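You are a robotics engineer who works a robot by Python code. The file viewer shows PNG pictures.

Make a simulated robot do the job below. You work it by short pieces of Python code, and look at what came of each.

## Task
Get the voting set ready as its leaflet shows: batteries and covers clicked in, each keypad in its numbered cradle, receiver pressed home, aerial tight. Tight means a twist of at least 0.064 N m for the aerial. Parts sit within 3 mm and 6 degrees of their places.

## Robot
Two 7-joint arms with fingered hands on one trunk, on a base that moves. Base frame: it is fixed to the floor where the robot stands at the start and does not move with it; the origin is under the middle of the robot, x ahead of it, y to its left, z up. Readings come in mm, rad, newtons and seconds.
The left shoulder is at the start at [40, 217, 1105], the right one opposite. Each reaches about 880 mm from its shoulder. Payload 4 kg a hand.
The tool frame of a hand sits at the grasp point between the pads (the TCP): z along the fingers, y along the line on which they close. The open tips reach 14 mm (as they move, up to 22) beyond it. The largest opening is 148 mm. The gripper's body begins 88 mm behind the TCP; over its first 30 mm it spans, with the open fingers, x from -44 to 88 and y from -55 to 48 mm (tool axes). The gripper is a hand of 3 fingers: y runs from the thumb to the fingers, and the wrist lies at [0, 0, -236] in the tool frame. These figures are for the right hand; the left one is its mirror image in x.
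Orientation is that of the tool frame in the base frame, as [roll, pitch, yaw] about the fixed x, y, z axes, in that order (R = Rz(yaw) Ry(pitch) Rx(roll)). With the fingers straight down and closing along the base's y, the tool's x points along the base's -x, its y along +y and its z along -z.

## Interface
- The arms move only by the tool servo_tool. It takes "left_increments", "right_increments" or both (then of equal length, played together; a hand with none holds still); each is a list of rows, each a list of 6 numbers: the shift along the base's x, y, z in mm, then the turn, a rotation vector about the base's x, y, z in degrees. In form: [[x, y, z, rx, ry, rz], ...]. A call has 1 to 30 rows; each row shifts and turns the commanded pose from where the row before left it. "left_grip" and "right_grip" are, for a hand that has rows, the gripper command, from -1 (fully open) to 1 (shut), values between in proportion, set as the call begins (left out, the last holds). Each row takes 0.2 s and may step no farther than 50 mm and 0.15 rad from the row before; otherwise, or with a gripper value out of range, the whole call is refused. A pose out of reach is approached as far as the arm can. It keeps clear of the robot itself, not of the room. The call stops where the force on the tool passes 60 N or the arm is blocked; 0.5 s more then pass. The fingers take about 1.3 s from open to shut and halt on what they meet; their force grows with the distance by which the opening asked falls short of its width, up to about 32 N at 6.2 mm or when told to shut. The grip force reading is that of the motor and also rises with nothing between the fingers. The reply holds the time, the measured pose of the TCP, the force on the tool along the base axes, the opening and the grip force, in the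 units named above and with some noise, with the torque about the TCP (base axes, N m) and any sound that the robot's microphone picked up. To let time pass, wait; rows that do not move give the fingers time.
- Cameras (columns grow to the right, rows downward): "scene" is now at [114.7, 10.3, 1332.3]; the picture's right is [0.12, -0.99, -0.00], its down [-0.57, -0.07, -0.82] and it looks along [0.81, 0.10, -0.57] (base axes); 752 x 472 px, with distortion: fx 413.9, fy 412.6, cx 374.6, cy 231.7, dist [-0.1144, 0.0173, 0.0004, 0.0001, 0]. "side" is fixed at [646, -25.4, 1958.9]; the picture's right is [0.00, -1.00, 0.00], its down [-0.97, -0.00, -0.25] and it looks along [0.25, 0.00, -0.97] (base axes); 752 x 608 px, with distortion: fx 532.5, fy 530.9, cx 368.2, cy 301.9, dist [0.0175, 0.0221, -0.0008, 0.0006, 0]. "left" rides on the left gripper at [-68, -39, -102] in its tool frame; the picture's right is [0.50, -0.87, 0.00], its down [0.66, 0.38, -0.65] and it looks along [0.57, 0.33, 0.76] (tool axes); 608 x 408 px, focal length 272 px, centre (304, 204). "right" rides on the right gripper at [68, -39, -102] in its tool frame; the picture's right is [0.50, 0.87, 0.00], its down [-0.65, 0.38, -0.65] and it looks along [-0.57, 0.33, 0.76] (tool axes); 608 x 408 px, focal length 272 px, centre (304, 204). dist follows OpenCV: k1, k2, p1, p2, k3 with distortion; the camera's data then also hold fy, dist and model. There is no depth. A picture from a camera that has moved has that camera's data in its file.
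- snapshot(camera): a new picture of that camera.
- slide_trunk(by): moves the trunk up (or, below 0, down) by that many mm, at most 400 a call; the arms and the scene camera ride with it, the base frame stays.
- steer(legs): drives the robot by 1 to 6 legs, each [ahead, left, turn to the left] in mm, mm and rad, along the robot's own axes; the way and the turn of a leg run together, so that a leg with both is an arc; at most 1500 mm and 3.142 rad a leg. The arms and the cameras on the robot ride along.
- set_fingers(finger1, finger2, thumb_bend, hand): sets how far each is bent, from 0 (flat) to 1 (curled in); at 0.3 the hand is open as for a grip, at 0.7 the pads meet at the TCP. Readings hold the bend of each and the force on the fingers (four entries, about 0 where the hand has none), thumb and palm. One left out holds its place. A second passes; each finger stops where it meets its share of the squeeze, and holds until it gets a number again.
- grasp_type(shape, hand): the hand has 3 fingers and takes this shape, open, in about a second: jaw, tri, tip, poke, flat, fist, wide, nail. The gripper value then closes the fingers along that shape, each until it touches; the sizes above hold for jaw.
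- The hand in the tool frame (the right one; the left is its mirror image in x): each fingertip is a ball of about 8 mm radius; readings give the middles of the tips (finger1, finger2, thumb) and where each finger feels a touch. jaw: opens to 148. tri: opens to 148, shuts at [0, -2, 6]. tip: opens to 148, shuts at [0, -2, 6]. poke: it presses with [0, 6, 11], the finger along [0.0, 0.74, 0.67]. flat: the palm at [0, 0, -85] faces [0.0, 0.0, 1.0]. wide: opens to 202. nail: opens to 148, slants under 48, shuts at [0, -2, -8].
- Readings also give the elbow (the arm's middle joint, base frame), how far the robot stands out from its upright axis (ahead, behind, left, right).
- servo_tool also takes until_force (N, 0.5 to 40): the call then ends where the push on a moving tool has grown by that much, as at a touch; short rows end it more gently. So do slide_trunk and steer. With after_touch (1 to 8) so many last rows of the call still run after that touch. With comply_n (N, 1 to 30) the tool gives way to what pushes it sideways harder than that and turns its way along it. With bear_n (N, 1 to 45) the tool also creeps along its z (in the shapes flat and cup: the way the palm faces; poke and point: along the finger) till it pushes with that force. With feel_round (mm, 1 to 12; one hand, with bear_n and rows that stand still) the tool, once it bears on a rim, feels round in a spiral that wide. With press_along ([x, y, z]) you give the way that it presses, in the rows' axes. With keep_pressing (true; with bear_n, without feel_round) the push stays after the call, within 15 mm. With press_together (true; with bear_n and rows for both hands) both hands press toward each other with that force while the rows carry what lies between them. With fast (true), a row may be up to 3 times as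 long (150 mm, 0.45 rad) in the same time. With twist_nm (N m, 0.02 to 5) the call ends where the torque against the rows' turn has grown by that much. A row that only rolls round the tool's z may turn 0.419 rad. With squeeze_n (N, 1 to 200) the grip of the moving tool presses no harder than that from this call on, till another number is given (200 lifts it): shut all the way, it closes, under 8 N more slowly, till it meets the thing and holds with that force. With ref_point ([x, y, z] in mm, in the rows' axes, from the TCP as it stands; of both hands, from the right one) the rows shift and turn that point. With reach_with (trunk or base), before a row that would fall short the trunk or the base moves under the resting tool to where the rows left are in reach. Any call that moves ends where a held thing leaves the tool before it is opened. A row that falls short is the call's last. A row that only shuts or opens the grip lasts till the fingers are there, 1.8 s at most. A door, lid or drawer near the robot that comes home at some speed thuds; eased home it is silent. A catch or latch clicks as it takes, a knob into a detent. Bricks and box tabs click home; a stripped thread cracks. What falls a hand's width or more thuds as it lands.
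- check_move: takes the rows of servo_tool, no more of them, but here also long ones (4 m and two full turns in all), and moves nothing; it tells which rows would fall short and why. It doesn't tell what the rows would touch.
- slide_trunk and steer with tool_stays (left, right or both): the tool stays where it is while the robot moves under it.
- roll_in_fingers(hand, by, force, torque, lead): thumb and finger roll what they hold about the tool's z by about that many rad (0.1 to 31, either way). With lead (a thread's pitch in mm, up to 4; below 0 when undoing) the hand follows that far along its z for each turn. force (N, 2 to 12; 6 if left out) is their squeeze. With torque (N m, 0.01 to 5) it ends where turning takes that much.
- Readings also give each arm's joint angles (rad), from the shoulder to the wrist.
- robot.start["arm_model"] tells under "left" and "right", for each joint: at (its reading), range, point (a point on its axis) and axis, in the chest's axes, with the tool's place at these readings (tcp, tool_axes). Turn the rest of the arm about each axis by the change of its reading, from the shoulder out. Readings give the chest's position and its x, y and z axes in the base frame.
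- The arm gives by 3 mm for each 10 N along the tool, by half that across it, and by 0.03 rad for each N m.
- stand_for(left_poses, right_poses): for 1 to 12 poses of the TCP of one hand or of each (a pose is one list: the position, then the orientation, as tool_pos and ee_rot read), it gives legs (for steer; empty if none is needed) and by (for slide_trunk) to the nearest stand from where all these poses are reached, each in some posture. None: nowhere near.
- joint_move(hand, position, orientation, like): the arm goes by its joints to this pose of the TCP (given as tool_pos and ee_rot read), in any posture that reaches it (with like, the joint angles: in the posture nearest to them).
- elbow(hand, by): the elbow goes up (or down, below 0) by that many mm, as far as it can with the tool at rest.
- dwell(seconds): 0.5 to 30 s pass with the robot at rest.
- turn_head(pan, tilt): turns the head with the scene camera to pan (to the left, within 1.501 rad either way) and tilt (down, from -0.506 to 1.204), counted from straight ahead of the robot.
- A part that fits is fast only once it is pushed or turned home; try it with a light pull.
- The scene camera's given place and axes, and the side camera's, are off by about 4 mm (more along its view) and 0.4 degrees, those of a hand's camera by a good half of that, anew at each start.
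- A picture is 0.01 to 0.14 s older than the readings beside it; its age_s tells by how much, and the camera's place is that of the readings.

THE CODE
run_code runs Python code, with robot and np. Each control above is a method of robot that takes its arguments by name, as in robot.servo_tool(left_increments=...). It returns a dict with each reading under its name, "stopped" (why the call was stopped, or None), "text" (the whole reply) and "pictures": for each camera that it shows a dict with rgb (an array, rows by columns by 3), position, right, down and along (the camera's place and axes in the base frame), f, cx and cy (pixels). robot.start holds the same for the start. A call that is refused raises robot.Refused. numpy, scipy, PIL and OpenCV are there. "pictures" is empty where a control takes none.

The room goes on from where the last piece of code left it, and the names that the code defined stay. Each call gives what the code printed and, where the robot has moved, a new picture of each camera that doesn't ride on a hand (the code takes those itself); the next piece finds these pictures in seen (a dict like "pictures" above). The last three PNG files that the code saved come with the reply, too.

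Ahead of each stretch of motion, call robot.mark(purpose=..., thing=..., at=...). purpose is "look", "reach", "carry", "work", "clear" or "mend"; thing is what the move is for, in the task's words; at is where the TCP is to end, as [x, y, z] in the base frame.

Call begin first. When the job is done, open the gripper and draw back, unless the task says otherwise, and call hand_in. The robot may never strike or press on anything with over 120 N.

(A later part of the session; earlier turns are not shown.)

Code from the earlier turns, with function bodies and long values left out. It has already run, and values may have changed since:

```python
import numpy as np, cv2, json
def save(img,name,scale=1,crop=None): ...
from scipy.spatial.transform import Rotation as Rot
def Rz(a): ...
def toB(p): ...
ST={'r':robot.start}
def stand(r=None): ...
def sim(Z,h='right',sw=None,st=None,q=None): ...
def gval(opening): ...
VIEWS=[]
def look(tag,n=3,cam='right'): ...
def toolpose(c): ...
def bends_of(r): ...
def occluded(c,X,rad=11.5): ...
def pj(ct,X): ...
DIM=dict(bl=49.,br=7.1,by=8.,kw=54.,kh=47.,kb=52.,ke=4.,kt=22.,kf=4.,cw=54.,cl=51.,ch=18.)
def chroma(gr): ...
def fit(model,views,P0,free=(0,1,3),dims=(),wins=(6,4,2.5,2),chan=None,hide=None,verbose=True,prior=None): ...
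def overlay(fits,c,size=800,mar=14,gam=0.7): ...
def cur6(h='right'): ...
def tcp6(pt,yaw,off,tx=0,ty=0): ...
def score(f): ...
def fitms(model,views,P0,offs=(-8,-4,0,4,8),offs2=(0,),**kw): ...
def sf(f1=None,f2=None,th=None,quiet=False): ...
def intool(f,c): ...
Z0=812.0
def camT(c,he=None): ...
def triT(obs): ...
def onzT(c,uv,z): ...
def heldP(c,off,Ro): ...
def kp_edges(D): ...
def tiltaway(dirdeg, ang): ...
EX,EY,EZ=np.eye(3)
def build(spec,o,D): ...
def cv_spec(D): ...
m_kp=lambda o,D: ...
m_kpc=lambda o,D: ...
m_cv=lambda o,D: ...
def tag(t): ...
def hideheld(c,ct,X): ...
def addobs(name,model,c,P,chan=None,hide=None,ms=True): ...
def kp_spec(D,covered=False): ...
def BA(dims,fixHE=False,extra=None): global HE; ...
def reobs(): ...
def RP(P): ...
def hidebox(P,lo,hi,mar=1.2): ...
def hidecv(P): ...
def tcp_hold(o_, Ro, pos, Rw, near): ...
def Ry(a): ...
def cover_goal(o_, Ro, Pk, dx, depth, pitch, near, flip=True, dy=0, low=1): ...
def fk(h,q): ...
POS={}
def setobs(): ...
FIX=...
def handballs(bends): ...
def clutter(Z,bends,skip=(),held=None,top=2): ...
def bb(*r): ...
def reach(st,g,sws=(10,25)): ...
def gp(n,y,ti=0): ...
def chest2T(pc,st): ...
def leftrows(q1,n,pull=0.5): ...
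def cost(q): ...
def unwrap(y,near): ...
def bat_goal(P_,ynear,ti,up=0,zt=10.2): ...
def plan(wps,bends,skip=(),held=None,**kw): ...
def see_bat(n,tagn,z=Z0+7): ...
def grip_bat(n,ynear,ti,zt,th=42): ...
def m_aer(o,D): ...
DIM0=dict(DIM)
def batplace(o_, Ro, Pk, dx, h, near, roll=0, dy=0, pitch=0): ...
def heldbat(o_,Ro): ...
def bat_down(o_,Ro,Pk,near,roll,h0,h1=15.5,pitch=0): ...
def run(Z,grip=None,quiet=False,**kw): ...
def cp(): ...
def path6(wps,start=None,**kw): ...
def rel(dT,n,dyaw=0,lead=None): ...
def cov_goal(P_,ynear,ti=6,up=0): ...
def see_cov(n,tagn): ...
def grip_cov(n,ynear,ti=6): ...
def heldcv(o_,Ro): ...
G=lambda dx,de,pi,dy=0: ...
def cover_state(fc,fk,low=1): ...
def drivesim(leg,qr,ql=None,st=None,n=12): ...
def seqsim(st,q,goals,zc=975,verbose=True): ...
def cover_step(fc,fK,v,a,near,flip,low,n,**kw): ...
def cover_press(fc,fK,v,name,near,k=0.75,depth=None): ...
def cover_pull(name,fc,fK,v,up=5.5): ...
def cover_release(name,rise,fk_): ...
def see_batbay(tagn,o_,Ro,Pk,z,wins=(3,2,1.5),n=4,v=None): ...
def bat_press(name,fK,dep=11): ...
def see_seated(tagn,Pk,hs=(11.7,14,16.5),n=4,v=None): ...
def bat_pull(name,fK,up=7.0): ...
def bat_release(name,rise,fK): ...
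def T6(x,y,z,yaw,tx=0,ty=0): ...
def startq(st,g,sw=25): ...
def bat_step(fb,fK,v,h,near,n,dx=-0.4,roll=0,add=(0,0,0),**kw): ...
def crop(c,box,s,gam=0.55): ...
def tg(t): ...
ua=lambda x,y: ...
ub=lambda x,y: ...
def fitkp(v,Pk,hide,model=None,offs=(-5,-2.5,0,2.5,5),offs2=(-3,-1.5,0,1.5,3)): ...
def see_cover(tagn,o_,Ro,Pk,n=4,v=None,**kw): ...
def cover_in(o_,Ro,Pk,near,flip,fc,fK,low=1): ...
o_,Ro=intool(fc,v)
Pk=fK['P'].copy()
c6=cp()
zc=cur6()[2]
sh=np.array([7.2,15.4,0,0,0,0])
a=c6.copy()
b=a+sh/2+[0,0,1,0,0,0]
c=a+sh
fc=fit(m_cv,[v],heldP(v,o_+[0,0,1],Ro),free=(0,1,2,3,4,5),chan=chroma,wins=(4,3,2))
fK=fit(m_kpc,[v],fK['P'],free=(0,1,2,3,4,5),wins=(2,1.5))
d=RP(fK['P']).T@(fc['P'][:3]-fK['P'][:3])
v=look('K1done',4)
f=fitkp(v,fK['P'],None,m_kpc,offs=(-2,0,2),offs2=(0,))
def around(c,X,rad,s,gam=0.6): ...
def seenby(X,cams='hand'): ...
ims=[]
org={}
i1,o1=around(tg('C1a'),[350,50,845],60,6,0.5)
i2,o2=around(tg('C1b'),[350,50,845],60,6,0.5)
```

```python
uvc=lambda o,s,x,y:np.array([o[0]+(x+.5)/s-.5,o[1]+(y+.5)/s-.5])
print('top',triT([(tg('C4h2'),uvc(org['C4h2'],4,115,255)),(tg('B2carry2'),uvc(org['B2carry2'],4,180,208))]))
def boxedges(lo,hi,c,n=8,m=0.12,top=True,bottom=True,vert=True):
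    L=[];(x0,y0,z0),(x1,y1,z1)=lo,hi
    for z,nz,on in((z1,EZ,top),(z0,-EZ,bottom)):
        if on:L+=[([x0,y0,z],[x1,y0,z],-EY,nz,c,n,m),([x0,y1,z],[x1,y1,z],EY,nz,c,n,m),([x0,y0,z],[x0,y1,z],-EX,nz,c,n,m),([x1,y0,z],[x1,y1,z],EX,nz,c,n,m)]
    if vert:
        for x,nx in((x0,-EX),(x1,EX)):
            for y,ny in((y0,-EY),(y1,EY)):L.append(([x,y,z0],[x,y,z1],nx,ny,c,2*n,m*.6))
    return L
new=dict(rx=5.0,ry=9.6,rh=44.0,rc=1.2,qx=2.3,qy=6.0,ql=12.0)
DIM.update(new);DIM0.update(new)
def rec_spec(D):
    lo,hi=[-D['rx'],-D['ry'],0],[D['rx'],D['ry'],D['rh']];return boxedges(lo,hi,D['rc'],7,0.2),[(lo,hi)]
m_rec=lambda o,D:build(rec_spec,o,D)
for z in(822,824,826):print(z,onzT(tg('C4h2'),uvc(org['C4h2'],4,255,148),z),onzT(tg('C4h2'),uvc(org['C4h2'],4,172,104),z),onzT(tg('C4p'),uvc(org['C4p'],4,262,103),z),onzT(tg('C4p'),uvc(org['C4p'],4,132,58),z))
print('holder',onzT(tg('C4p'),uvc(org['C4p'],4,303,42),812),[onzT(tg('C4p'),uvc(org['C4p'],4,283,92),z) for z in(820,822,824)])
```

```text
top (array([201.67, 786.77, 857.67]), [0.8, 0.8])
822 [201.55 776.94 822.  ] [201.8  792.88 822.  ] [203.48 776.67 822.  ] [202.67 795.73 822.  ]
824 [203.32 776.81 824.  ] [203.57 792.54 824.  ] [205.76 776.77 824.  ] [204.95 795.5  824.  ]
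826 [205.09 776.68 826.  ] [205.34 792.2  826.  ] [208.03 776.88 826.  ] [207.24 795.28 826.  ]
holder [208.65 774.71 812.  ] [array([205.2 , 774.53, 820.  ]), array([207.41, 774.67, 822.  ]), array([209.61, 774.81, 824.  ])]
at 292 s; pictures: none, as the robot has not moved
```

```python
DIM['rh']=DIM0['rh']=32.0
vs=[tg('C4h2'),tg('C4p'),tg('B2carry2')];P0=np.array([201.5,785.5,825.5,0,0,0.]);fs=[]
for c in vs:
    f=fitms(m_rec,[c],P0,offs=(-2,0,2),offs2=(-2,0,2),free=(0,1,3),dims=('rh','ry','rx'),wins=(4,3,2),chan=chroma);fs.append(f)
save(np.hstack([overlay(f,c,450,8) for f,c in zip(fs,vs)]),'a.png')
for z in(843,845,847):print(z,[onzT(tg('C1a'),uvc(o1,6,*a),z) for a in[(147,326),(272,388),(548,358)]],[onzT(tg('C1b'),uvc(o2,6,*a),z) for a in[(129,326),(274,392),(580,368)]])
for z in(853,855,857):print(z,[onzT(tg('C1a'),uvc(o1,6,*a),z) for a in[(103,389),(236,452),(207,489),(86,429),(522,418)]],[onzT(tg('C1b'),uvc(o2,6,*a),z) for a in[(226,475),(198,513),(548,453)]])
```

```text
fit [201.18 786.42 825.5    0.22   0.     0.  ] {'rh': 33.65, 'ry': 9.98, 'rx': 4.3} n 34 med 0.06 in 1.00
fit [205.07 786.5  825.5    0.11   0.     0.  ] {'rh': 32.9, 'ry': 10.13, 'rx': 2.73} n 28 med 0.04 in 1.00
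fit [201.84 787.71 825.5    0.52   0.     0.  ] {'rh': 34.11, 'ry': 9.52, 'rx': 4.79} n 56 med 0.08 in 0.93
843 [array([333.13,  75.75, 843.  ]), array([333.72,  57.89, 843.  ]), array([364.81,  31.53, 843.  ])] [array([332.31,  74.66, 843.  ]), array([332.99,  56.66, 843.  ]), array([364.44,  30.27, 843.  ])]
845 [array([336. ,  75.6, 845. ]), array([336.58,  58.01, 845.  ]), array([367.2 ,  32.04, 845.  ])] [array([336.08,  74.42, 845.  ]), array([336.74,  56.78, 845.  ]), array([367.56,  30.92, 845.  ])]
847 [array([338.87,  75.44, 847.  ]), array([339.44,  58.12, 847.  ]), array([369.59,  32.56, 847.  ])] [array([339.84,  74.18, 847.  ]), array([340.49,  56.9 , 847.  ]), array([370.68,  31.57, 847.  ])]
853 [array([331.82,  76.07, 853.  ]), array([332.79,  57.92, 853.  ]), array([322.51,  58.47, 853.  ]), array([322.25,  75.6 , 853.  ]), array([365.21,  31.96, 853.  ])] [array([331.47,  56.89, 853.  ]), array([320.62,  57.29, 853.  ]), array([364.11,  30.23, 853.  ])]
855 [array([334.95,  75.89, 855.  ]), array([335.9 ,  58.05, 855.  ]), array([325.79,  58.58, 855.  ]), array([325.53,  75.43, 855.  ]), array([367.79,  32.52, 855.  ])] [array([335.67,  57.02, 855.  ]), array([325.06,  57.41, 855.  ]), array([367.58,  30.95, 855.  ])]
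857 [array([338.07,  75.72, 857.  ]), array([339.02,  58.17, 857.  ]), array([329.07,  58.7 , 857.  ]), array([328.82,  75.27, 857.  ]), array([370.36,  33.07, 857.  ])] [array([339.87,  57.15, 857.  ]), array([329.5 ,  57.53, 857.  ]), array([371.06,  31.67, 857.  ])]
at 292 s; pictures: a.png
```

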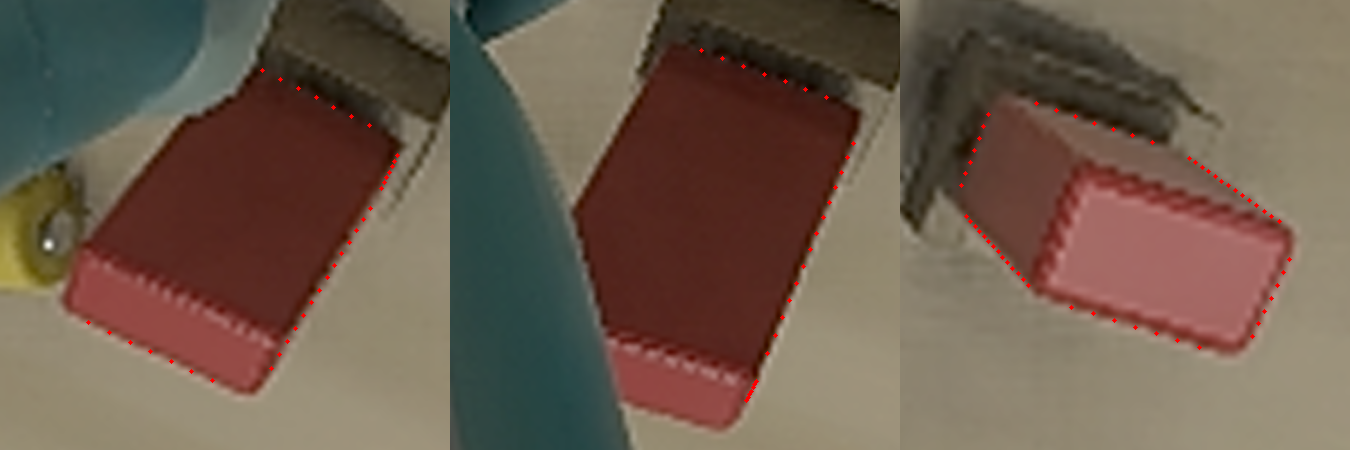

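```python
DIM.update(rx=4.8,ry=9.6,rh=33.5);DIM0.update(rx=4.8,ry=9.6,rh=33.5)
REC=np.array([201.7,787,825.5,0.3,0,0]);SOCK=np.array([331.3,66.5,856,0.5,0,0]);STUD=np.array([367.4,31.5,845,0,0,0])
FIX['receiver']=(np.array([201.7,787,812,0,0,0.]),[-7,-12,0],[7,12,48]);setobs()
CRY={i:491.1-72*(i-1) for i in range(1,7)};CRX=360.8
def kp_pick6(n,ti,xg=61,near=None):
    P=POS[n];a=np.radians(P[3]);pt=P[:3]+[xg*np.cos(a),xg*np.sin(a),11];y=P[3]+90
    if near is not None:y=unwrap(y,near)
    return tcp6(pt,y,[0,19,6],*tiltaway(P[3],ti))
goals=[('rec',T6(202,791,855,360)),('sock',T6(331,70,886,360)),('aer',T6(203,687,868,390)),('stud',T6(367,31,900,390)),('stud2',T6(367,31,897,100)),
 ('K6p',kp_pick6('K6',20,near=270)),('cr6',T6(374,CRY[6],925,270,0,10)),('K5p',kp_pick6('K5',20,near=360)),('cr5',T6(374,CRY[5],925,270,0,10)),('K4p',kp_pick6('K4',15,near=317)),('cr4',T6(374,CRY[4],925,270,0,10))]
q0=np.array(ST['r']['right_joint angles']);print(stand(),q0)
print('here');seqsim(stand(),q0,goals,1000)
for st in[(-314,450,55,1287),(-314,455,48,1287),(-314,420,55,1310)]:
    q=seqsim(stand(),q0,[('rec',T6(202,791,855,360)),('up',T6(230,700,1000,360))],990,False)
    print(st);seqsim(st,q,goals[1:],1000)
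```

```text
(np.float64(-312.9291726778609), np.float64(442.90901668372595), np.float64(69.85806308503889), np.float64(1285.1)) [ 1.09  0.9  -1.45  0.73 -2.01  1.48 -0.51]
here
   rec    d 525 err 0.0 clr (48, 'leaflet') sw 5 q [ 1.13  0.9  -1.51  1.45 -2.25  1.5  -0.21]
   sock   d 568 err 0.0 clr (19, 'leaflet') sw 27 q [ 1.63  2.34 -2.16  1.19 -1.74  1.24 -1.87]
   aer    d 449 err 0.0 clr (9, 'leaflet') sw 9 q [ 1.01  1.17 -1.45  1.81 -2.31  1.48 -0.63]
   stud   d 615 err 0.0 clr (14, 'leaflet') sw 31 q [ 1.66  2.2  -2.24  0.82 -1.55  1.31 -2.7 ]
   stud2  d 615 err 0.0 clr (55, 'leaflet') sw 44 q [ 1.57  2.15 -2.38  0.81 -1.28  1.2   2.34]
   K6p    d 477 err 0.0 clr (23, 'leaflet') sw 10 q [ 0.26  1.29 -0.73  1.69 -2.7   1.42  1.32]
   cr6    d 595 err 0.0 clr (25, 'leaflet') sw 64 q [ 1.09  1.94 -2.23  1.   -0.98  1.21 -0.48]
   K5p    d 469 err 0.0 clr (17, 'leaflet') sw 11 q [ 0.45  1.28 -0.95  1.73 -2.23  0.94 -0.12]
   cr5    d 565 err 0.0 clr (19, 'leaflet') sw 65 q [ 0.78  1.91 -1.94  1.21 -0.95  1.07 -0.25]
   K4p    d 621 err 1.0 clr (18, 'leaflet') sw 32 q [ 1.98  2.06 -2.57  0.75 -1.21  1.02 -1.37]
   cr4    d 543 err 0.0 clr (20, 'leaflet') sw 53 q [ 0.82  1.9  -1.77  1.34 -1.21  1.11  0.04]
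(-314, 450, 55, 1287)
   sock   d 556 err 0.0 clr (46, 'leaflet') sw 30 q [ 1.6   2.   -2.19  1.27 -1.71  1.18 -1.71]
   aer    d 492 err 0.0 clr (9, 'leaflet') sw 0 q [ 1.12  0.82 -1.48  1.61 -2.36  1.61 -0.8 ]
   stud   d 602 err 0.0 clr (14, 'leaflet') sw 36 q [ 1.6   1.88 -2.27  0.94 -1.48  1.22 -2.53]
   stud2  d 602 err 0.0 clr (55, 'leaflet') sw 23 q [ 1.83  1.94 -2.27  0.93 -1.75  1.36  2.53]
   K6p    d 512 err 0.0 clr (22, 'leaflet') sw 12 q [ 1.06  1.03 -1.58  1.52 -2.59  1.35  1.34]
   cr6    d 591 err 0.0 clr (23, 'leaflet') sw 35 q [ 1.34  1.73 -1.98  1.03 -1.57  1.46 -0.28]
   K5p    d 505 err 0.0 clr (14, 'leaflet') sw 13 q [ 1.1   0.99 -1.64  1.55 -2.1   0.9  -0.16]
   cr5    d 567 err 0.0 clr (16, 'leaflet') sw 29 q [ 1.35  1.7  -1.9   1.2  -1.68  1.47 -0.05]
   K4p    d 616 err 0.0 clr (51, 'leaflet') sw 78 q [ 1.18  1.47 -2.56  0.8  -0.11  0.78 -1.63]
   cr4    d 551 err 0.0 clr (54, 'leaflet') sw 26 q [ 1.1   1.61 -1.61  1.3  -1.72  1.47  0.14]
(-314, 455, 48, 1287)
   sock   d 557 err 0.0 clr (46, 'leaflet') sw 34 q [ 1.49  1.81 -2.15  1.26 -1.62  1.12 -1.67]
   aer    d 513 err 0.0 clr (9, 'leaflet') sw -1 q [ 1.18  0.66 -1.53  1.51 -2.35  1.61 -0.86]
   stud   d 602 err 0.0 clr (14, 'leaflet') sw 41 q [ 1.46  1.7  -2.21  0.94 -1.38  1.18 -2.5 ]
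   stud2  d 603 err 0.0 clr (55, 'leaflet') sw 20 q [ 2.06  1.8  -2.48  0.93 -1.79  1.38  2.56]
   K6p    d 530 err 0.0 clr (26, 'leaflet') sw 22 q [ 1.3   0.84 -1.93  1.42 -2.42  1.2   1.41]
   cr6    d 595 err 0.0 clr (28, 'leaflet') sw 30 q [ 1.7   1.58 -2.26  1.   -1.66  1.52 -0.28]
   K5p    d 523 err 0.0 clr (17, 'leaflet') sw 24 q [ 1.35  0.79 -2.01  1.46 -1.88  0.72 -0.14]
   cr5    d 574 err 0.0 clr (18, 'leaflet') sw 27 q [ 1.78  1.52 -2.31  1.15 -1.69  1.5  -0.05]
   K4p    d 619 err 0.0 clr (43, 'leaflet') sw 69 q [ 1.26  1.35 -2.5   0.77 -0.35  0.8  -1.49]
   cr4    d 561 err 0.0 clr (45, 'leaflet') sw 26 q [ 1.68  1.42 -2.2   1.24 -1.69  1.47  0.13]
(-314, 420, 55, 1310)
   sock   d 548 err 0.0 clr (46, 'leaflet') sw 36 q [ 1.57  1.93 -2.28  1.31 -1.64  1.05 -1.58]
   aer    d 521 err 0.0 clr (9, 'leaflet') sw 1 q [ 1.14  0.72 -1.54  1.47 -2.32  1.53 -0.8 ]
   stud   d 592 err 0.0 clr (14, 'leaflet') sw 41 q [ 1.59  1.84 -2.35  1.02 -1.41  1.1  -2.41]
   stud2  d 593 err 0.0 clr (55, 'leaflet') sw 30 q [ 1.8   1.9  -2.38  1.01 -1.63  1.22  2.66]
   K6p    d 536 err 0.0 clr (24, 'leaflet') sw 14 q [ 1.09  0.92 -1.65  1.38 -2.55  1.28  1.37]
   cr6    d 585 err 0.0 clr (25, 'leaflet') sw 37 q [ 1.35  1.68 -2.05  1.07 -1.51  1.37 -0.19]
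   K5p    d 531 err 0.0 clr (15, 'leaflet') sw 14 q [ 1.12  0.88 -1.71  1.42 -2.04  0.83 -0.17]
   cr5    d 565 err 0.0 clr (16, 'leaflet') sw 32 q [ 1.36  1.63 -1.98  1.21 -1.62  1.38  0.03]
   K4p    d 614 err 0.0 clr (55, 'sill') sw 79 q [ 1.13  1.41 -2.54  0.83 -0.04  0.71 -1.6 ]
   cr4    d 554 err 0.0 clr (58, 'sill') sw 27 q [ 1.25  1.54 -1.8   1.28 -1.69  1.4   0.21]
at 292 s; pictures: none, as the robot has not moved
```

```python
def rec_goal(P,up=0,near=360):
    y=unwrap(P[3],near);g=tcp6([P[0],P[1],P[2]+DIM['rh']],y,[0,3.6,-3.5]);g[2]+=up;return g
c6=cp();g=rec_goal(REC,30);print(g)
Z1=np.array([c6,c6+[0,0,6,0,0,0],c6+[0,0,20,0,0,0],c6+[-1,1,35,0,0.3,-0.2]])
wps=[[310,765,905,345,-1,0.6],g+[8,0,22,-2,0,0],g]
Z=path6(wps,start=Z1[-1],sm=0.8);sim(np.vstack([Z1,Z[1:],rec_goal(REC)[None]]));cl=clutter(Z,bb(36,36,36),(),None,4);print(len(Z),cl,clutter([rec_goal(REC)],bb(28,28,28),('receiver',),None,4))
if cl[0][1]>5:
    run(Z1,quiet=True)
    robot.mark(purpose='reach',thing='receiver',at=toB(rec_goal(REC)[:3]).tolist())
    run(path6(wps,sm=0.8),grip=gval(42),squeeze_n=22)
    v=look('Ra',4);f=fitms(m_rec,[v],REC,offs=(-2,0,2),offs2=(-2,0,2),free=(0,1,3),wins=(4,3,2),chan=chroma);print(intool(f,v)[0])
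    f2=fit(m_rec,[v],f['P'],free=(0,1,2,3,4,5),dims=('rx','ry'),wins=(2,2),chan=chroma)
    save(overlay(f,v,600),'a.png');save(v['rgb'],'b.png',1.5)
```

```text
[201.68 790.6  885.5  360.3    0.     0.  ]
  sim sw=None: rows 12 maxerr 0.0 minclear 47 leaflet @row 0; end q [ 1.14  0.9  -1.52  1.45 -2.24  1.49 -0.21] sw 5 q7 range -0.53..-0.21
9 [('K1', 20.3, 0, 17), ('receiver', 21.6, 8, 35), ('K2', 32.3, 2, 53), ('K5', 37.1, 8, 17)] [('K5', 13.9, 0, 17), ('aerial', 58.3, 0, 55), ('K3', 59.4, 0, 47), ('K1', 117.5, 0, 9)]
t 295.3 stop None | [199.88 790.89 888.22 360.58  -0.15  -0.16] | F [-0.08  0.35 -0.3 ] M [ 0.01 -0.05  0.02] w 42.4 gf 0.1
   ff [0.0, 0.1, 0.0, 0.0, 0.0, 0.1] tips [[24.8, 13.8, 6.3], [-25.1, 14.9, 5.7], [0.3, -29.4, 6.2]] | q7 -0.20 sw 4 clear (69, 'leaflet')
   miss [-1.8   0.29  2.72  0.28 -0.15 -0.16] | tcp reading miss [-0.71 -1.01  2.6 ]
fit [201.16 787.93 825.5    0.61   0.     0.  ] {} n 56 med 0.12 in 1.00
[ 1.08  2.8  62.73]
fit [200.17 787.3  823.32   0.87   0.11  -0.02] {'rx': 4.82, 'ry': 9.74} n 56 med 0.07 in 1.00
at 295 s; pictures: scene, side, a.png, b.png
```

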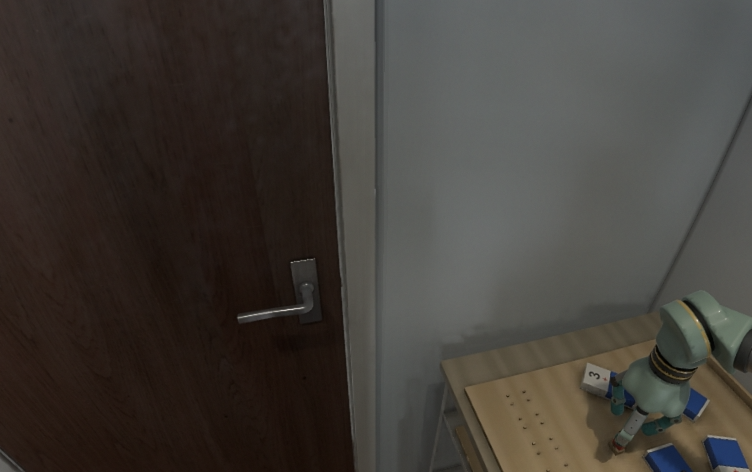

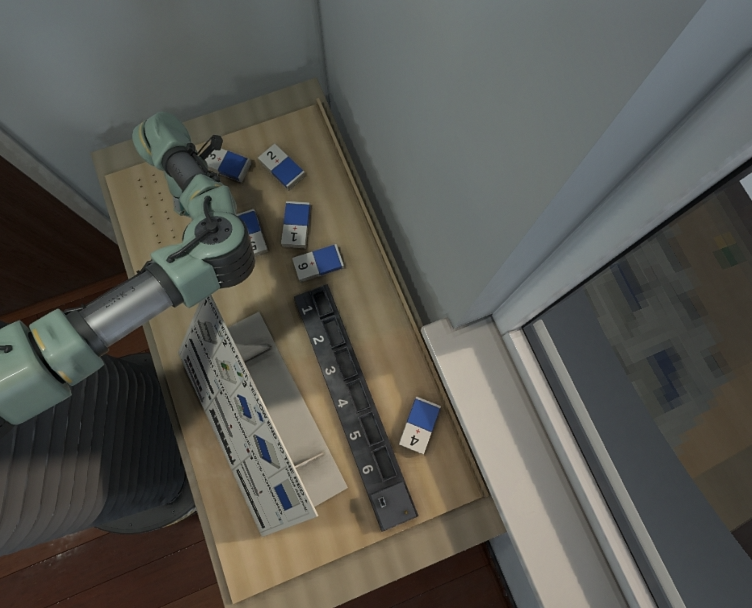

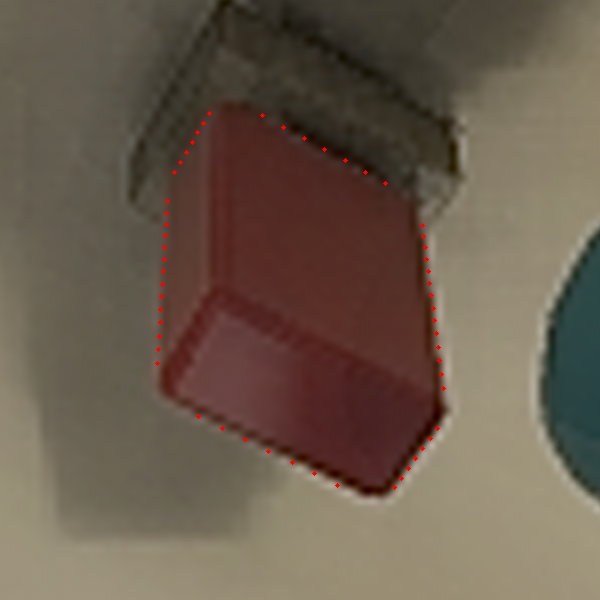

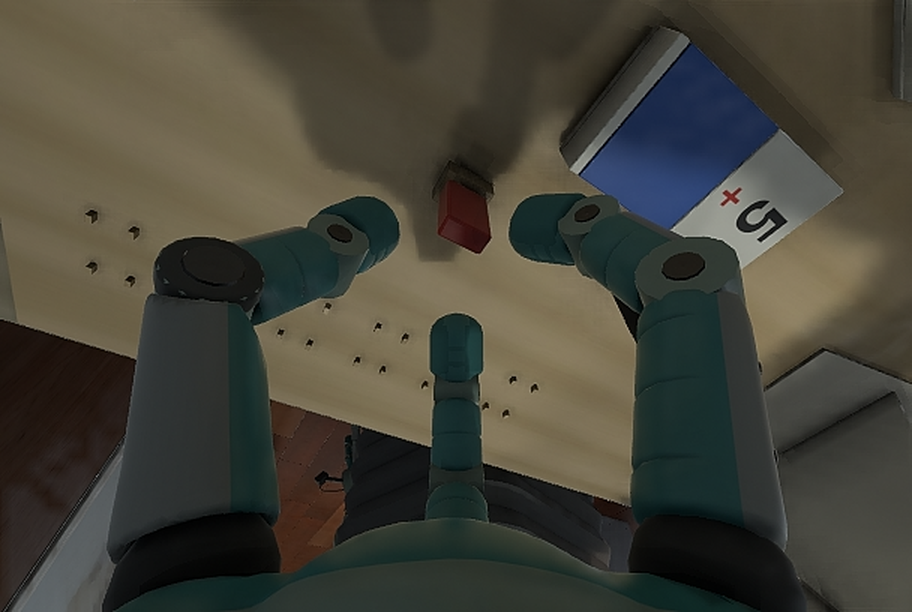

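```python
Pr=f['P'].copy();Pr[:2]+=[0.3,-0.6];g=rec_goal(Pr)
run(path6([g],v=12,sm=0.6))
v=look('Rb',4);f=fitms(m_rec,[v],Pr,offs=(-2,0,2),offs2=(-2,0,2),free=(0,1,3),wins=(4,3,2),chan=chroma);print(intool(f,v)[0])
f2=fit(m_rec,[v],f['P'],free=(0,1,2,3),wins=(2,2),chan=chroma);print(intool(f2,v)[0])
f3=fit(m_rec,[v,tg('Ra')],f['P'],free=(0,1,2,3),dims=('rx','ry','rh'),wins=(2,2),chan=chroma);print(intool(f3,v)[0])
save(overlay(f2,v,600),'a.png');save(v['rgb'],'b.png',1.5)
```

```text
t 296.5 stop None | [199.83 788.4  855.86 360.54  -0.19  -0.15] | F [-0.43 -0.26  0.  ] M [-0.   -0.01 -0.04] w 42.4 gf 0.1
   ff [0.0, 0.0, 0.0, 0.0, 0.0, 0.0] tips [[24.8, 13.8, 6.3], [-25.1, 14.9, 5.7], [0.3, -29.4, 6.2]] | q7 -0.19 sw 5 clear (51, 'leaflet')
   miss [-1.6  -2.53  0.36 -0.07 -0.19 -0.15] | tcp reading miss [-0.33 -0.75 -0.6 ]
fit [202.06 785.96 825.5   -1.84   0.     0.  ] {} n 56 med 0.18 in 0.89
[ 2.13  2.36 30.37]
fit [201.07 785.35 823.84   1.23   0.     0.  ] {} n 56 med 0.08 in 0.98
[ 1.13  2.96 32.03]
fit [198.22 783.48 818.16   1.15   0.     0.  ] {'rx': 4.91, 'ry': 10.03, 'rh': 34.81} n 91 med 0.1 in 0.87
[-1.75  4.78 37.7 ]
at 296 s; pictures: scene, side, a.png, b.png
```

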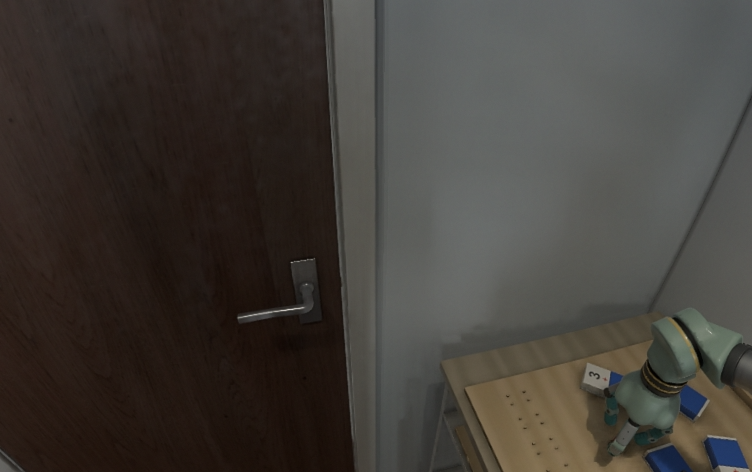

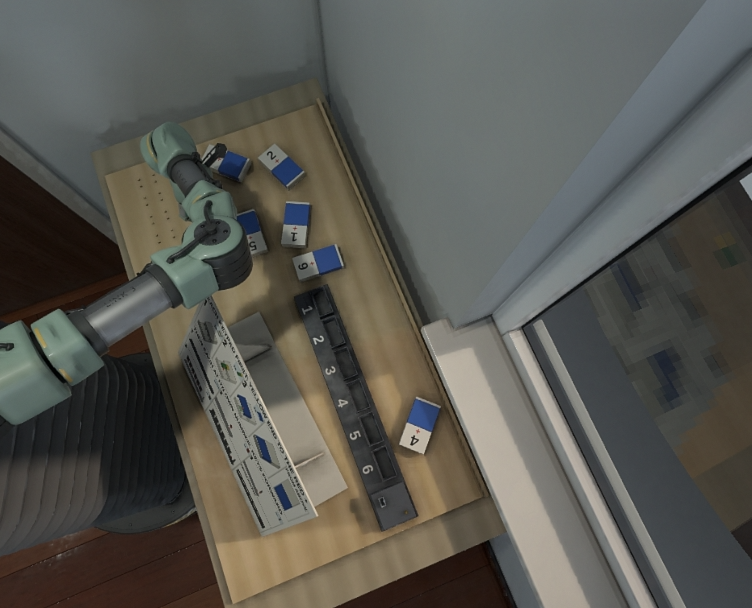

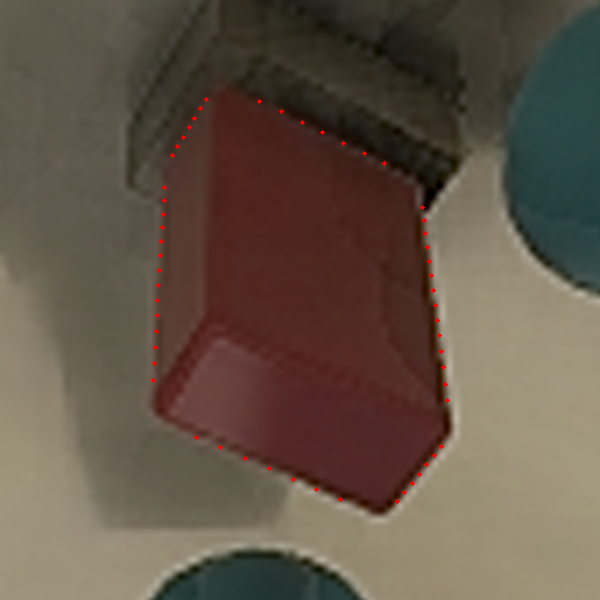

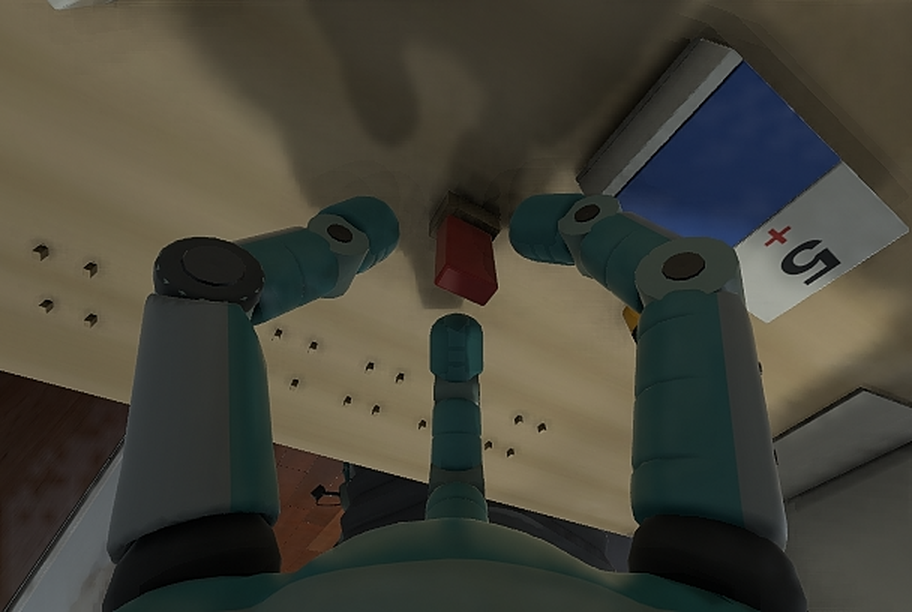

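```python
c6=cp();g=c6+[0.4,0,-3,0,0,0]
run(np.array([c6,g,g,g,g]),grip=1.0,squeeze_n=22)
v=look('Rg',4);save(crop(v,(244,110,364,230),6,0.6),'a.png');save(v['rgb'],'b.png',1.5);print(ST['r']['right_bend'])
```

```text
t 298.6 stop None | [200.49 789.72 852.69 360.64  -0.09  -0.14] | F [-0.5  -0.45  0.5 ] M [ 0.02 -0.02 -0.02] w 7.9 gf 22.2
   ff [16.0, 15.8, 0.0, 0.0, 18.5, 0.0] tips [[10.3, 4.5, 4.5], [-10.0, 5.0, 5.2], [-0.3, -8.3, 4.0]] | q7 -0.19 sw 5 clear (50, 'leaflet')
   >> ['right_mean force: [0.06, -0.03, 0.1]', 'right_touch: [[4.9, 4.7, 4.8], [-4.8, 5.3, 4.6], [0.4, -3.2, 5.8]]']
   miss [-1.   -0.63  0.24  0.06 -0.02 -0.09] | tcp reading miss [-0.39 -0.71  0.34]
[0.69, 0.69, 0.69]
at 299 s; pictures: scene, side, a.png, b.png
```

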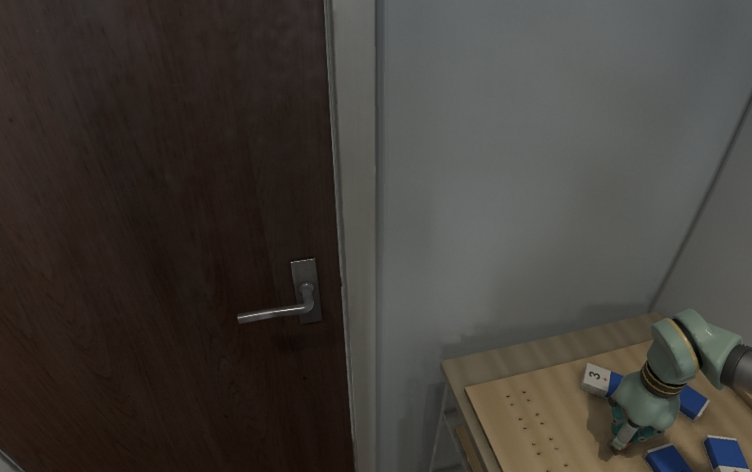

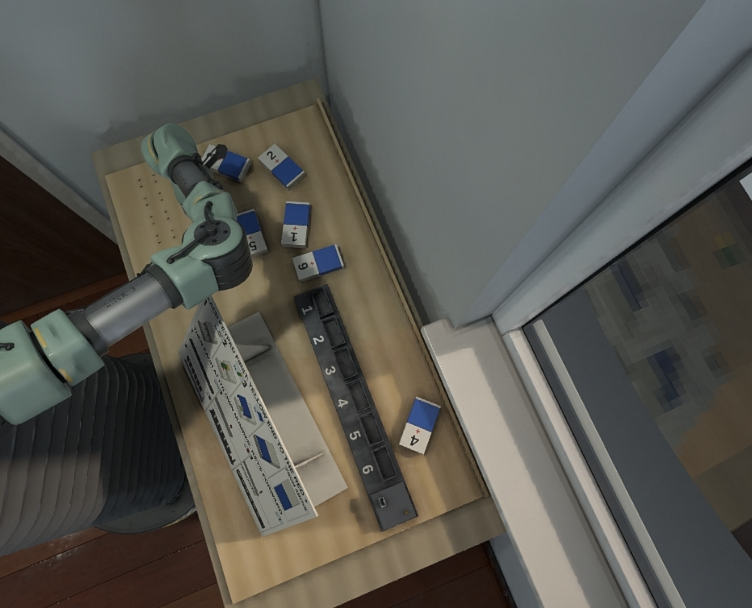

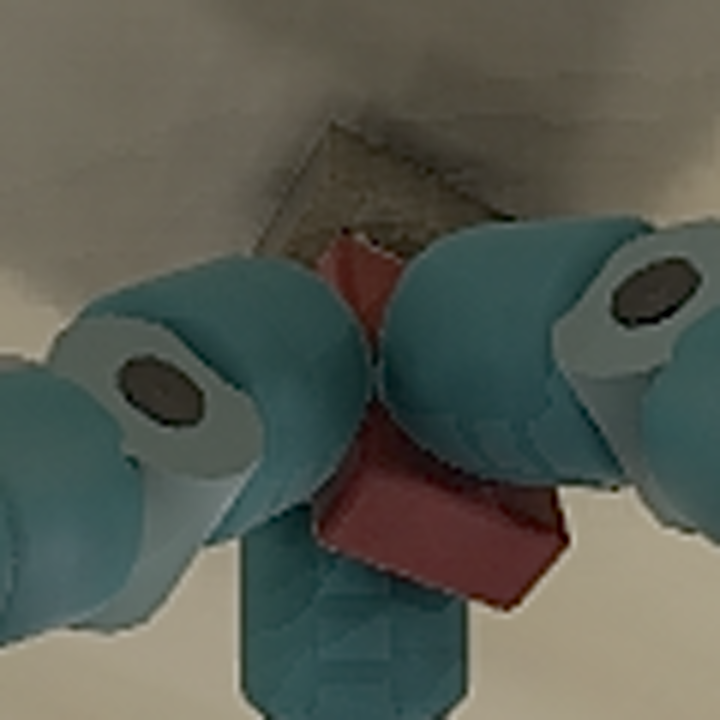

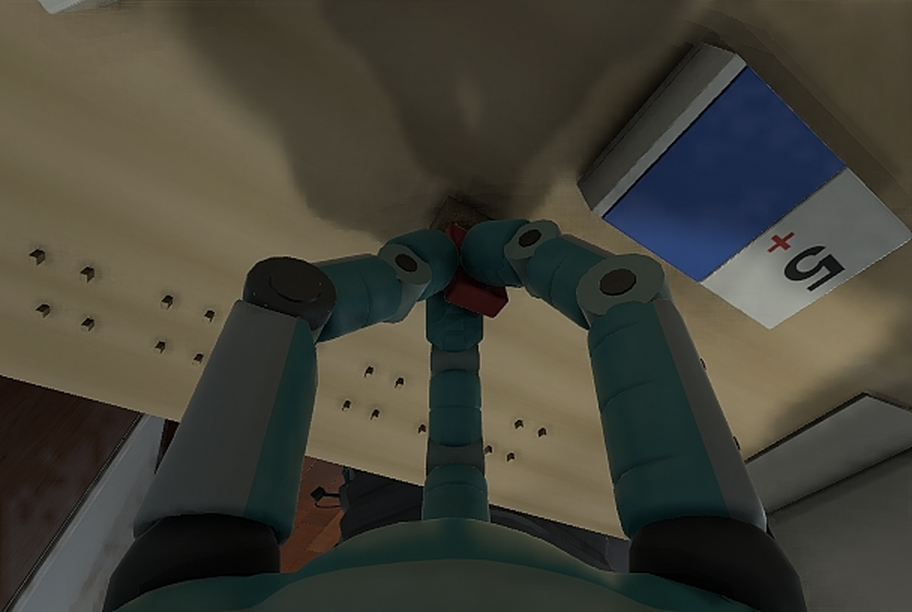

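```python
robot.mark(purpose='carry',thing='receiver',at=toB(np.array([331,72,886.])).tolist())
c6=cp();run(np.array([c6+[0,0,z,0,0,0] for z in(0,4,11,22,38,52,58)]))
v=look('Rl',6);save(crop(v,(264,120,344,220),10,0.6),'a.png');save(v['rgb'],'b.png',1.5)
```

```text
t 300.2 stop None | [201.49 790.93 910.39 360.57  -0.04  -0.2 ] | F [-0.04 -0.09  0.  ] M [-0.01 -0.01 -0.02] w 8.0 gf 22.0
   ff [16.7, 16.8, 0.0, 0.0, 17.7, 0.0] tips [[10.3, 4.5, 4.5], [-10.0, 5.0, 5.2], [-0.3, -8.3, 4.0]] | q7 -0.21 sw 4 clear (82, 'leaflet')
   >> ['right_touch: [[5.0, 5.6, 5.1], [-5.5, 5.3, 4.7], [-0.1, -3.6, 5.1]]']
   miss [ 0.24  0.81 -0.17 -0.04  0.04 -0.12] | tcp reading miss [ 0.7   0.59 -0.16]
at 300 s; pictures: scene, side, a.png, b.png
```

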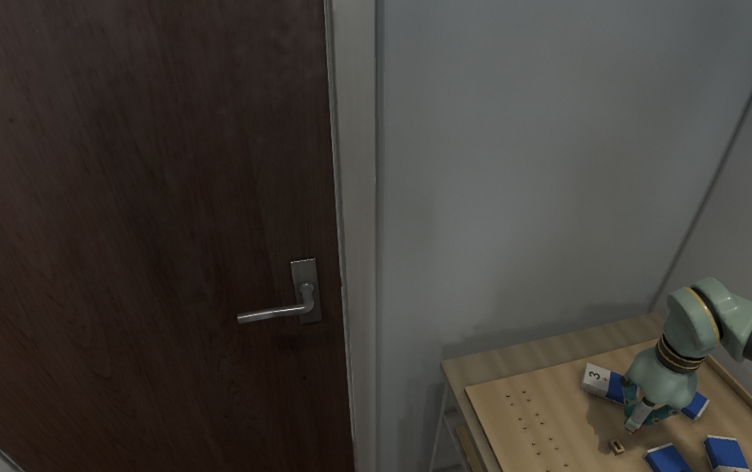

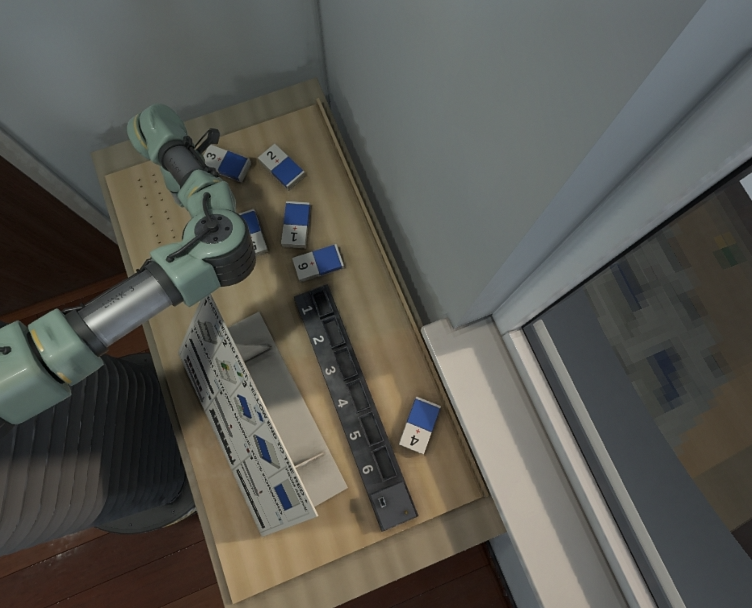

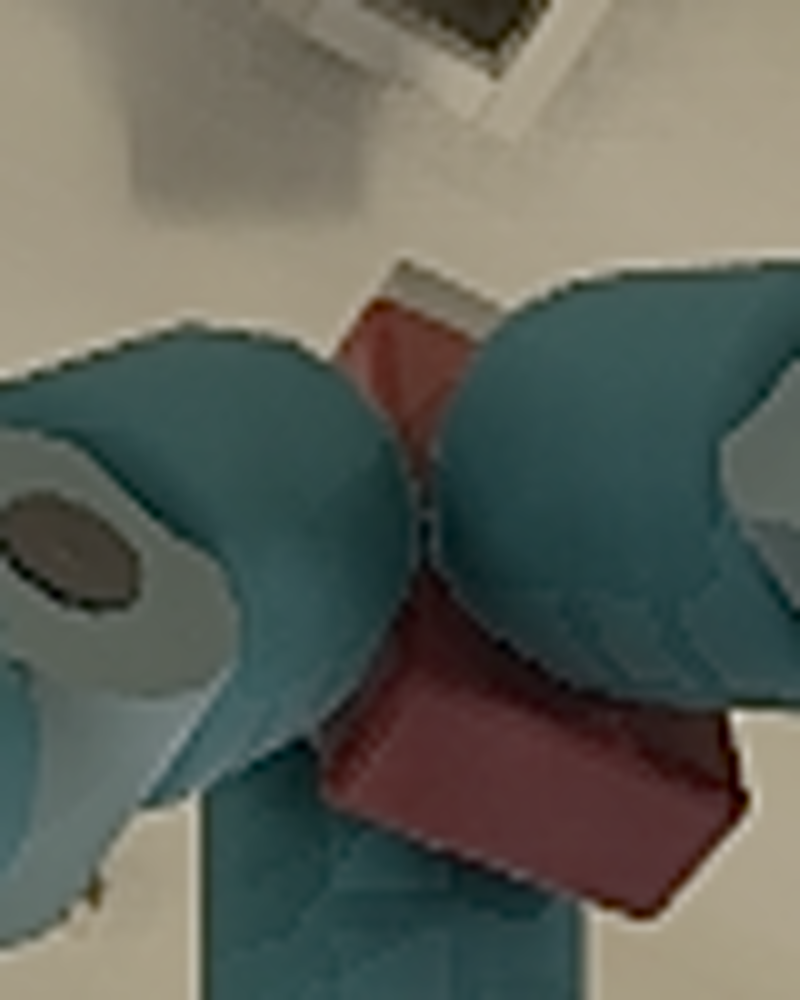

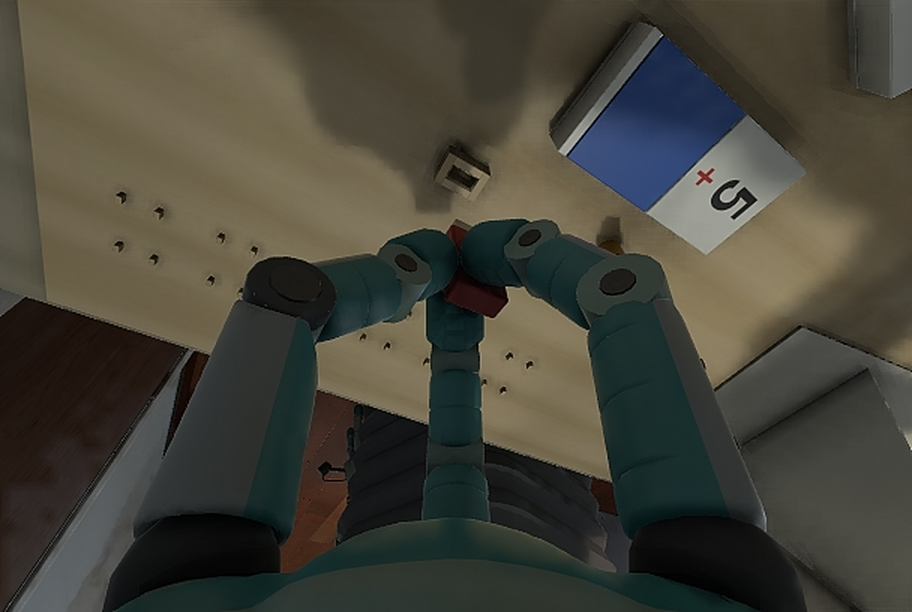

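```python
from matplotlib.path import Path as _P
```

```text
Traceback (most recent call last):
  File "code167", line 1, in <module>
    from matplotlib.path import Path as _P
ModuleNotFoundError: No module named 'matplotlib'
at 300 s; pictures: none, as the robot has not moved
```

```python
_occ0=occluded
def tipmask(c):
    m=np.zeros(c['rgb'].shape[:2],np.uint8);S=10
    big=np.zeros((1000,800),np.uint8)
    cv2.fillPoly(big,[np.array([(0,380),(190,322),(290,338),(360,385),(410,460),(425,540),(400,620),(350,700),(300,740),(150,810),(0,940)])],1)
    cv2.fillPoly(big,[np.array([(800,260),(600,272),(510,310),(455,380),(432,460),(428,545),(460,615),(530,670),(620,700),(800,712)])],1)
    return big
TM=tipmask(v);TM=cv2.dilate(TM,np.ones((31,31),np.uint8))
def occ_rec(c,X,rad=0):
    uv=pj(camT(c),X);q=np.round((uv-[264,120]+.5)*10-.5).astype(int);ins=(q[:,0]>=0)&(q[:,0]<800)&(q[:,1]>=0)&(q[:,1]<1000)
    o=_occ0(c,X,10.0);o[ins]=TM[q[ins,1],q[ins,0]]>0;return o
def recp_spec(D):
    lo,hi=[-D['rx'],-D['ry'],0],[D['rx'],D['ry'],D['rh']];l2,h2=[-D['qx'],-D['qy'],-D['ql']],[D['qx'],D['qy'],0]
    L=boxedges(lo,hi,D['rc'],12,0.13);L=[e+('crease',) if (e[3][2]>0) else e for e in L]
    return L+boxedges(l2,h2,0.1,12,0.08,top=False),[(lo,hi),(l2,h2)]
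m_recp=lambda o,D:build(recp_spec,o,D)
occluded=occ_rec
p,R=toolpose(v);res=[]
for dz in(26,29,32):
  for dy in(3,5,7):
    for ro in(0,-4,4):
        P=np.r_[p+R@[0,dy,dz],0.6,ro,0];f=fit(m_recp,[v],P,free=(0,1,2,3,4,5),wins=(3,2,1.5),verbose=False,chan=chroma);res.append((score(f),f))
res.sort(key=lambda t:-t[0])
for s_,f in res[:8]:print(round(s_),intool(f,v)[0],f['P'][3:])
f=res[0][1];save(overlay(f,v,900,6),'a.png')
occluded=_occ0
save(crop(v,(280,85,340,145),12,0.6),'b.png')
```

```text
64 [-0.15  5.41 27.46] [1.43 2.22 2.01]
64 [-0.18  5.44 27.52] [1.39 2.23 1.98]
64 [-0.15  5.41 27.47] [1.43 2.22 2.01]
64 [-0.15  5.41 27.47] [1.42 2.22 2.01]
64 [-0.15  5.41 27.45] [1.43 2.21 2.01]
63 [-0.18  5.44 27.53] [1.4  2.23 1.98]
63 [-0.18  5.44 27.52] [1.4  2.23 1.99]
63 [-0.11  5.4  27.39] [1.3  2.16 2.01]
at 300 s; pictures: a.png, b.png
```

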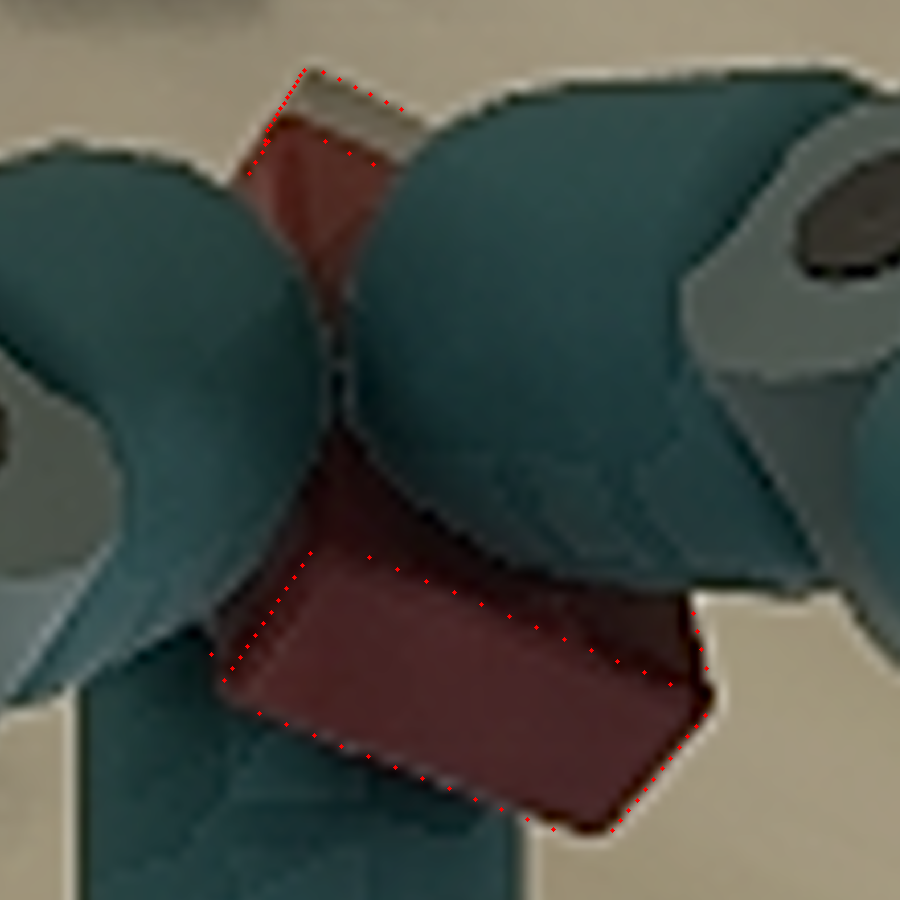

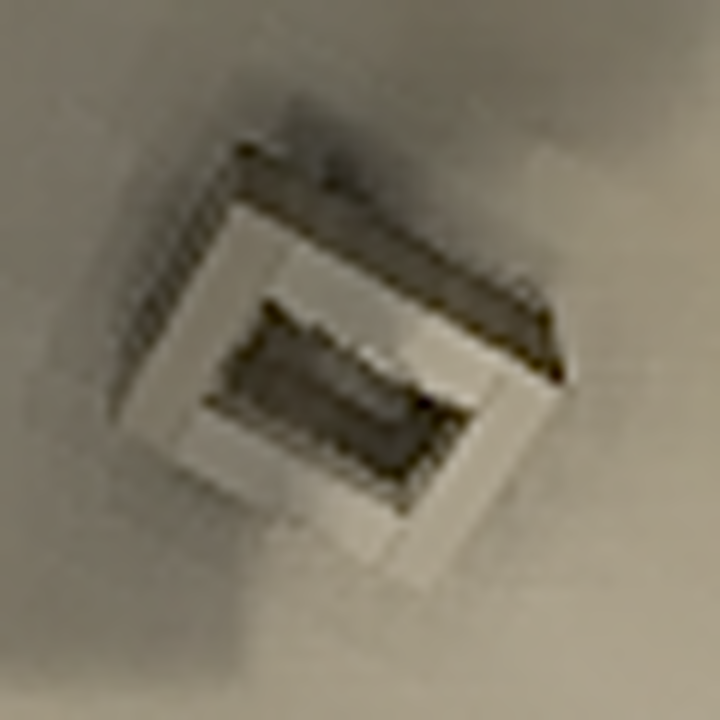

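```python
o_,Ro=intool(f,v);RECH=(o_.copy(),Ro.copy())
# trust half of the fitted lean until it is seen against the socket
def rec_place(o_,Ro,S,h,near=360,dxy=(0,0),k=1.0):
    # plug tip h over the socket's top
    tip=o_+Ro@[0,0,-DIM['ql']];R0=np.diag([1.,-1,-1]);dR=Rot.from_matrix(Ro@R0.T).as_rotvec();Rk=Rot.from_rotvec(dR*[k,k,1]).as_matrix()@R0
    return tcp_hold(tip,Rk,S[:3]+[dxy[0],dxy[1],h],Rz(np.radians(S[3])),near)
POS_rec=FIX.pop('receiver');FIX['holder']=(np.array([201,786,812,0,0,0.]),[-8,-12,0],[8,12,11]);FIX['socket']=(np.array([331.3,66.5,845,0,0,0.]),[-5.3,-9,0],[5.3,9,11]);FIX['stud']=(np.array([367.4,31.5,845,0,0,0.]),[-3.3,-3.3,0],[3.3,3.3,11]);setobs()
g=rec_place(o_,Ro,SOCK,20,k=0.6);print(g)
heldrec=(np.array([o_+Ro@[0,y,z] for y in(-4,4) for z in(-8,0,10)]),[5.5]*6)
wps=[[235,785,962,360,0,0],[330,690,975,360,0,0],[375,540,975,360,0,0],[372,200,975,360,0,0],g+[6,12,35,0,0,0],g+[0,0,12,0,0,0],g]
Z=plan(wps,bends_of(ST['r']),held=heldrec,sm=1.1,v=44);print(len(Z))
sim(np.vstack([Z,rec_place(o_,Ro,SOCK,-11)[None]]))
```

```text
[331.03  72.36 915.32 359.69  -1.34  -1.34]
  sim sw=None: rows 23 maxerr 0.0 minclear 45 leaflet @row 21; end q [ 1.49  2.35 -2.11  1.29 -1.68  1.18 -1.79] sw 31 q7 range -1.79..-0.23
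  clutter [('socket', 18.4, 22, 66), ('block', 29.4, 22, 66), ('cradles', 37.9, 22, 69)]
  check: every row is in reach
24
  sim sw=None: rows 24 maxerr 0.0 minclear 35 leaflet @row 23; end q [ 1.57  2.34 -2.19  1.27 -1.72  1.11 -1.74] sw 31 q7 range -1.79..-0.23
at 300 s; pictures: scene, side
```

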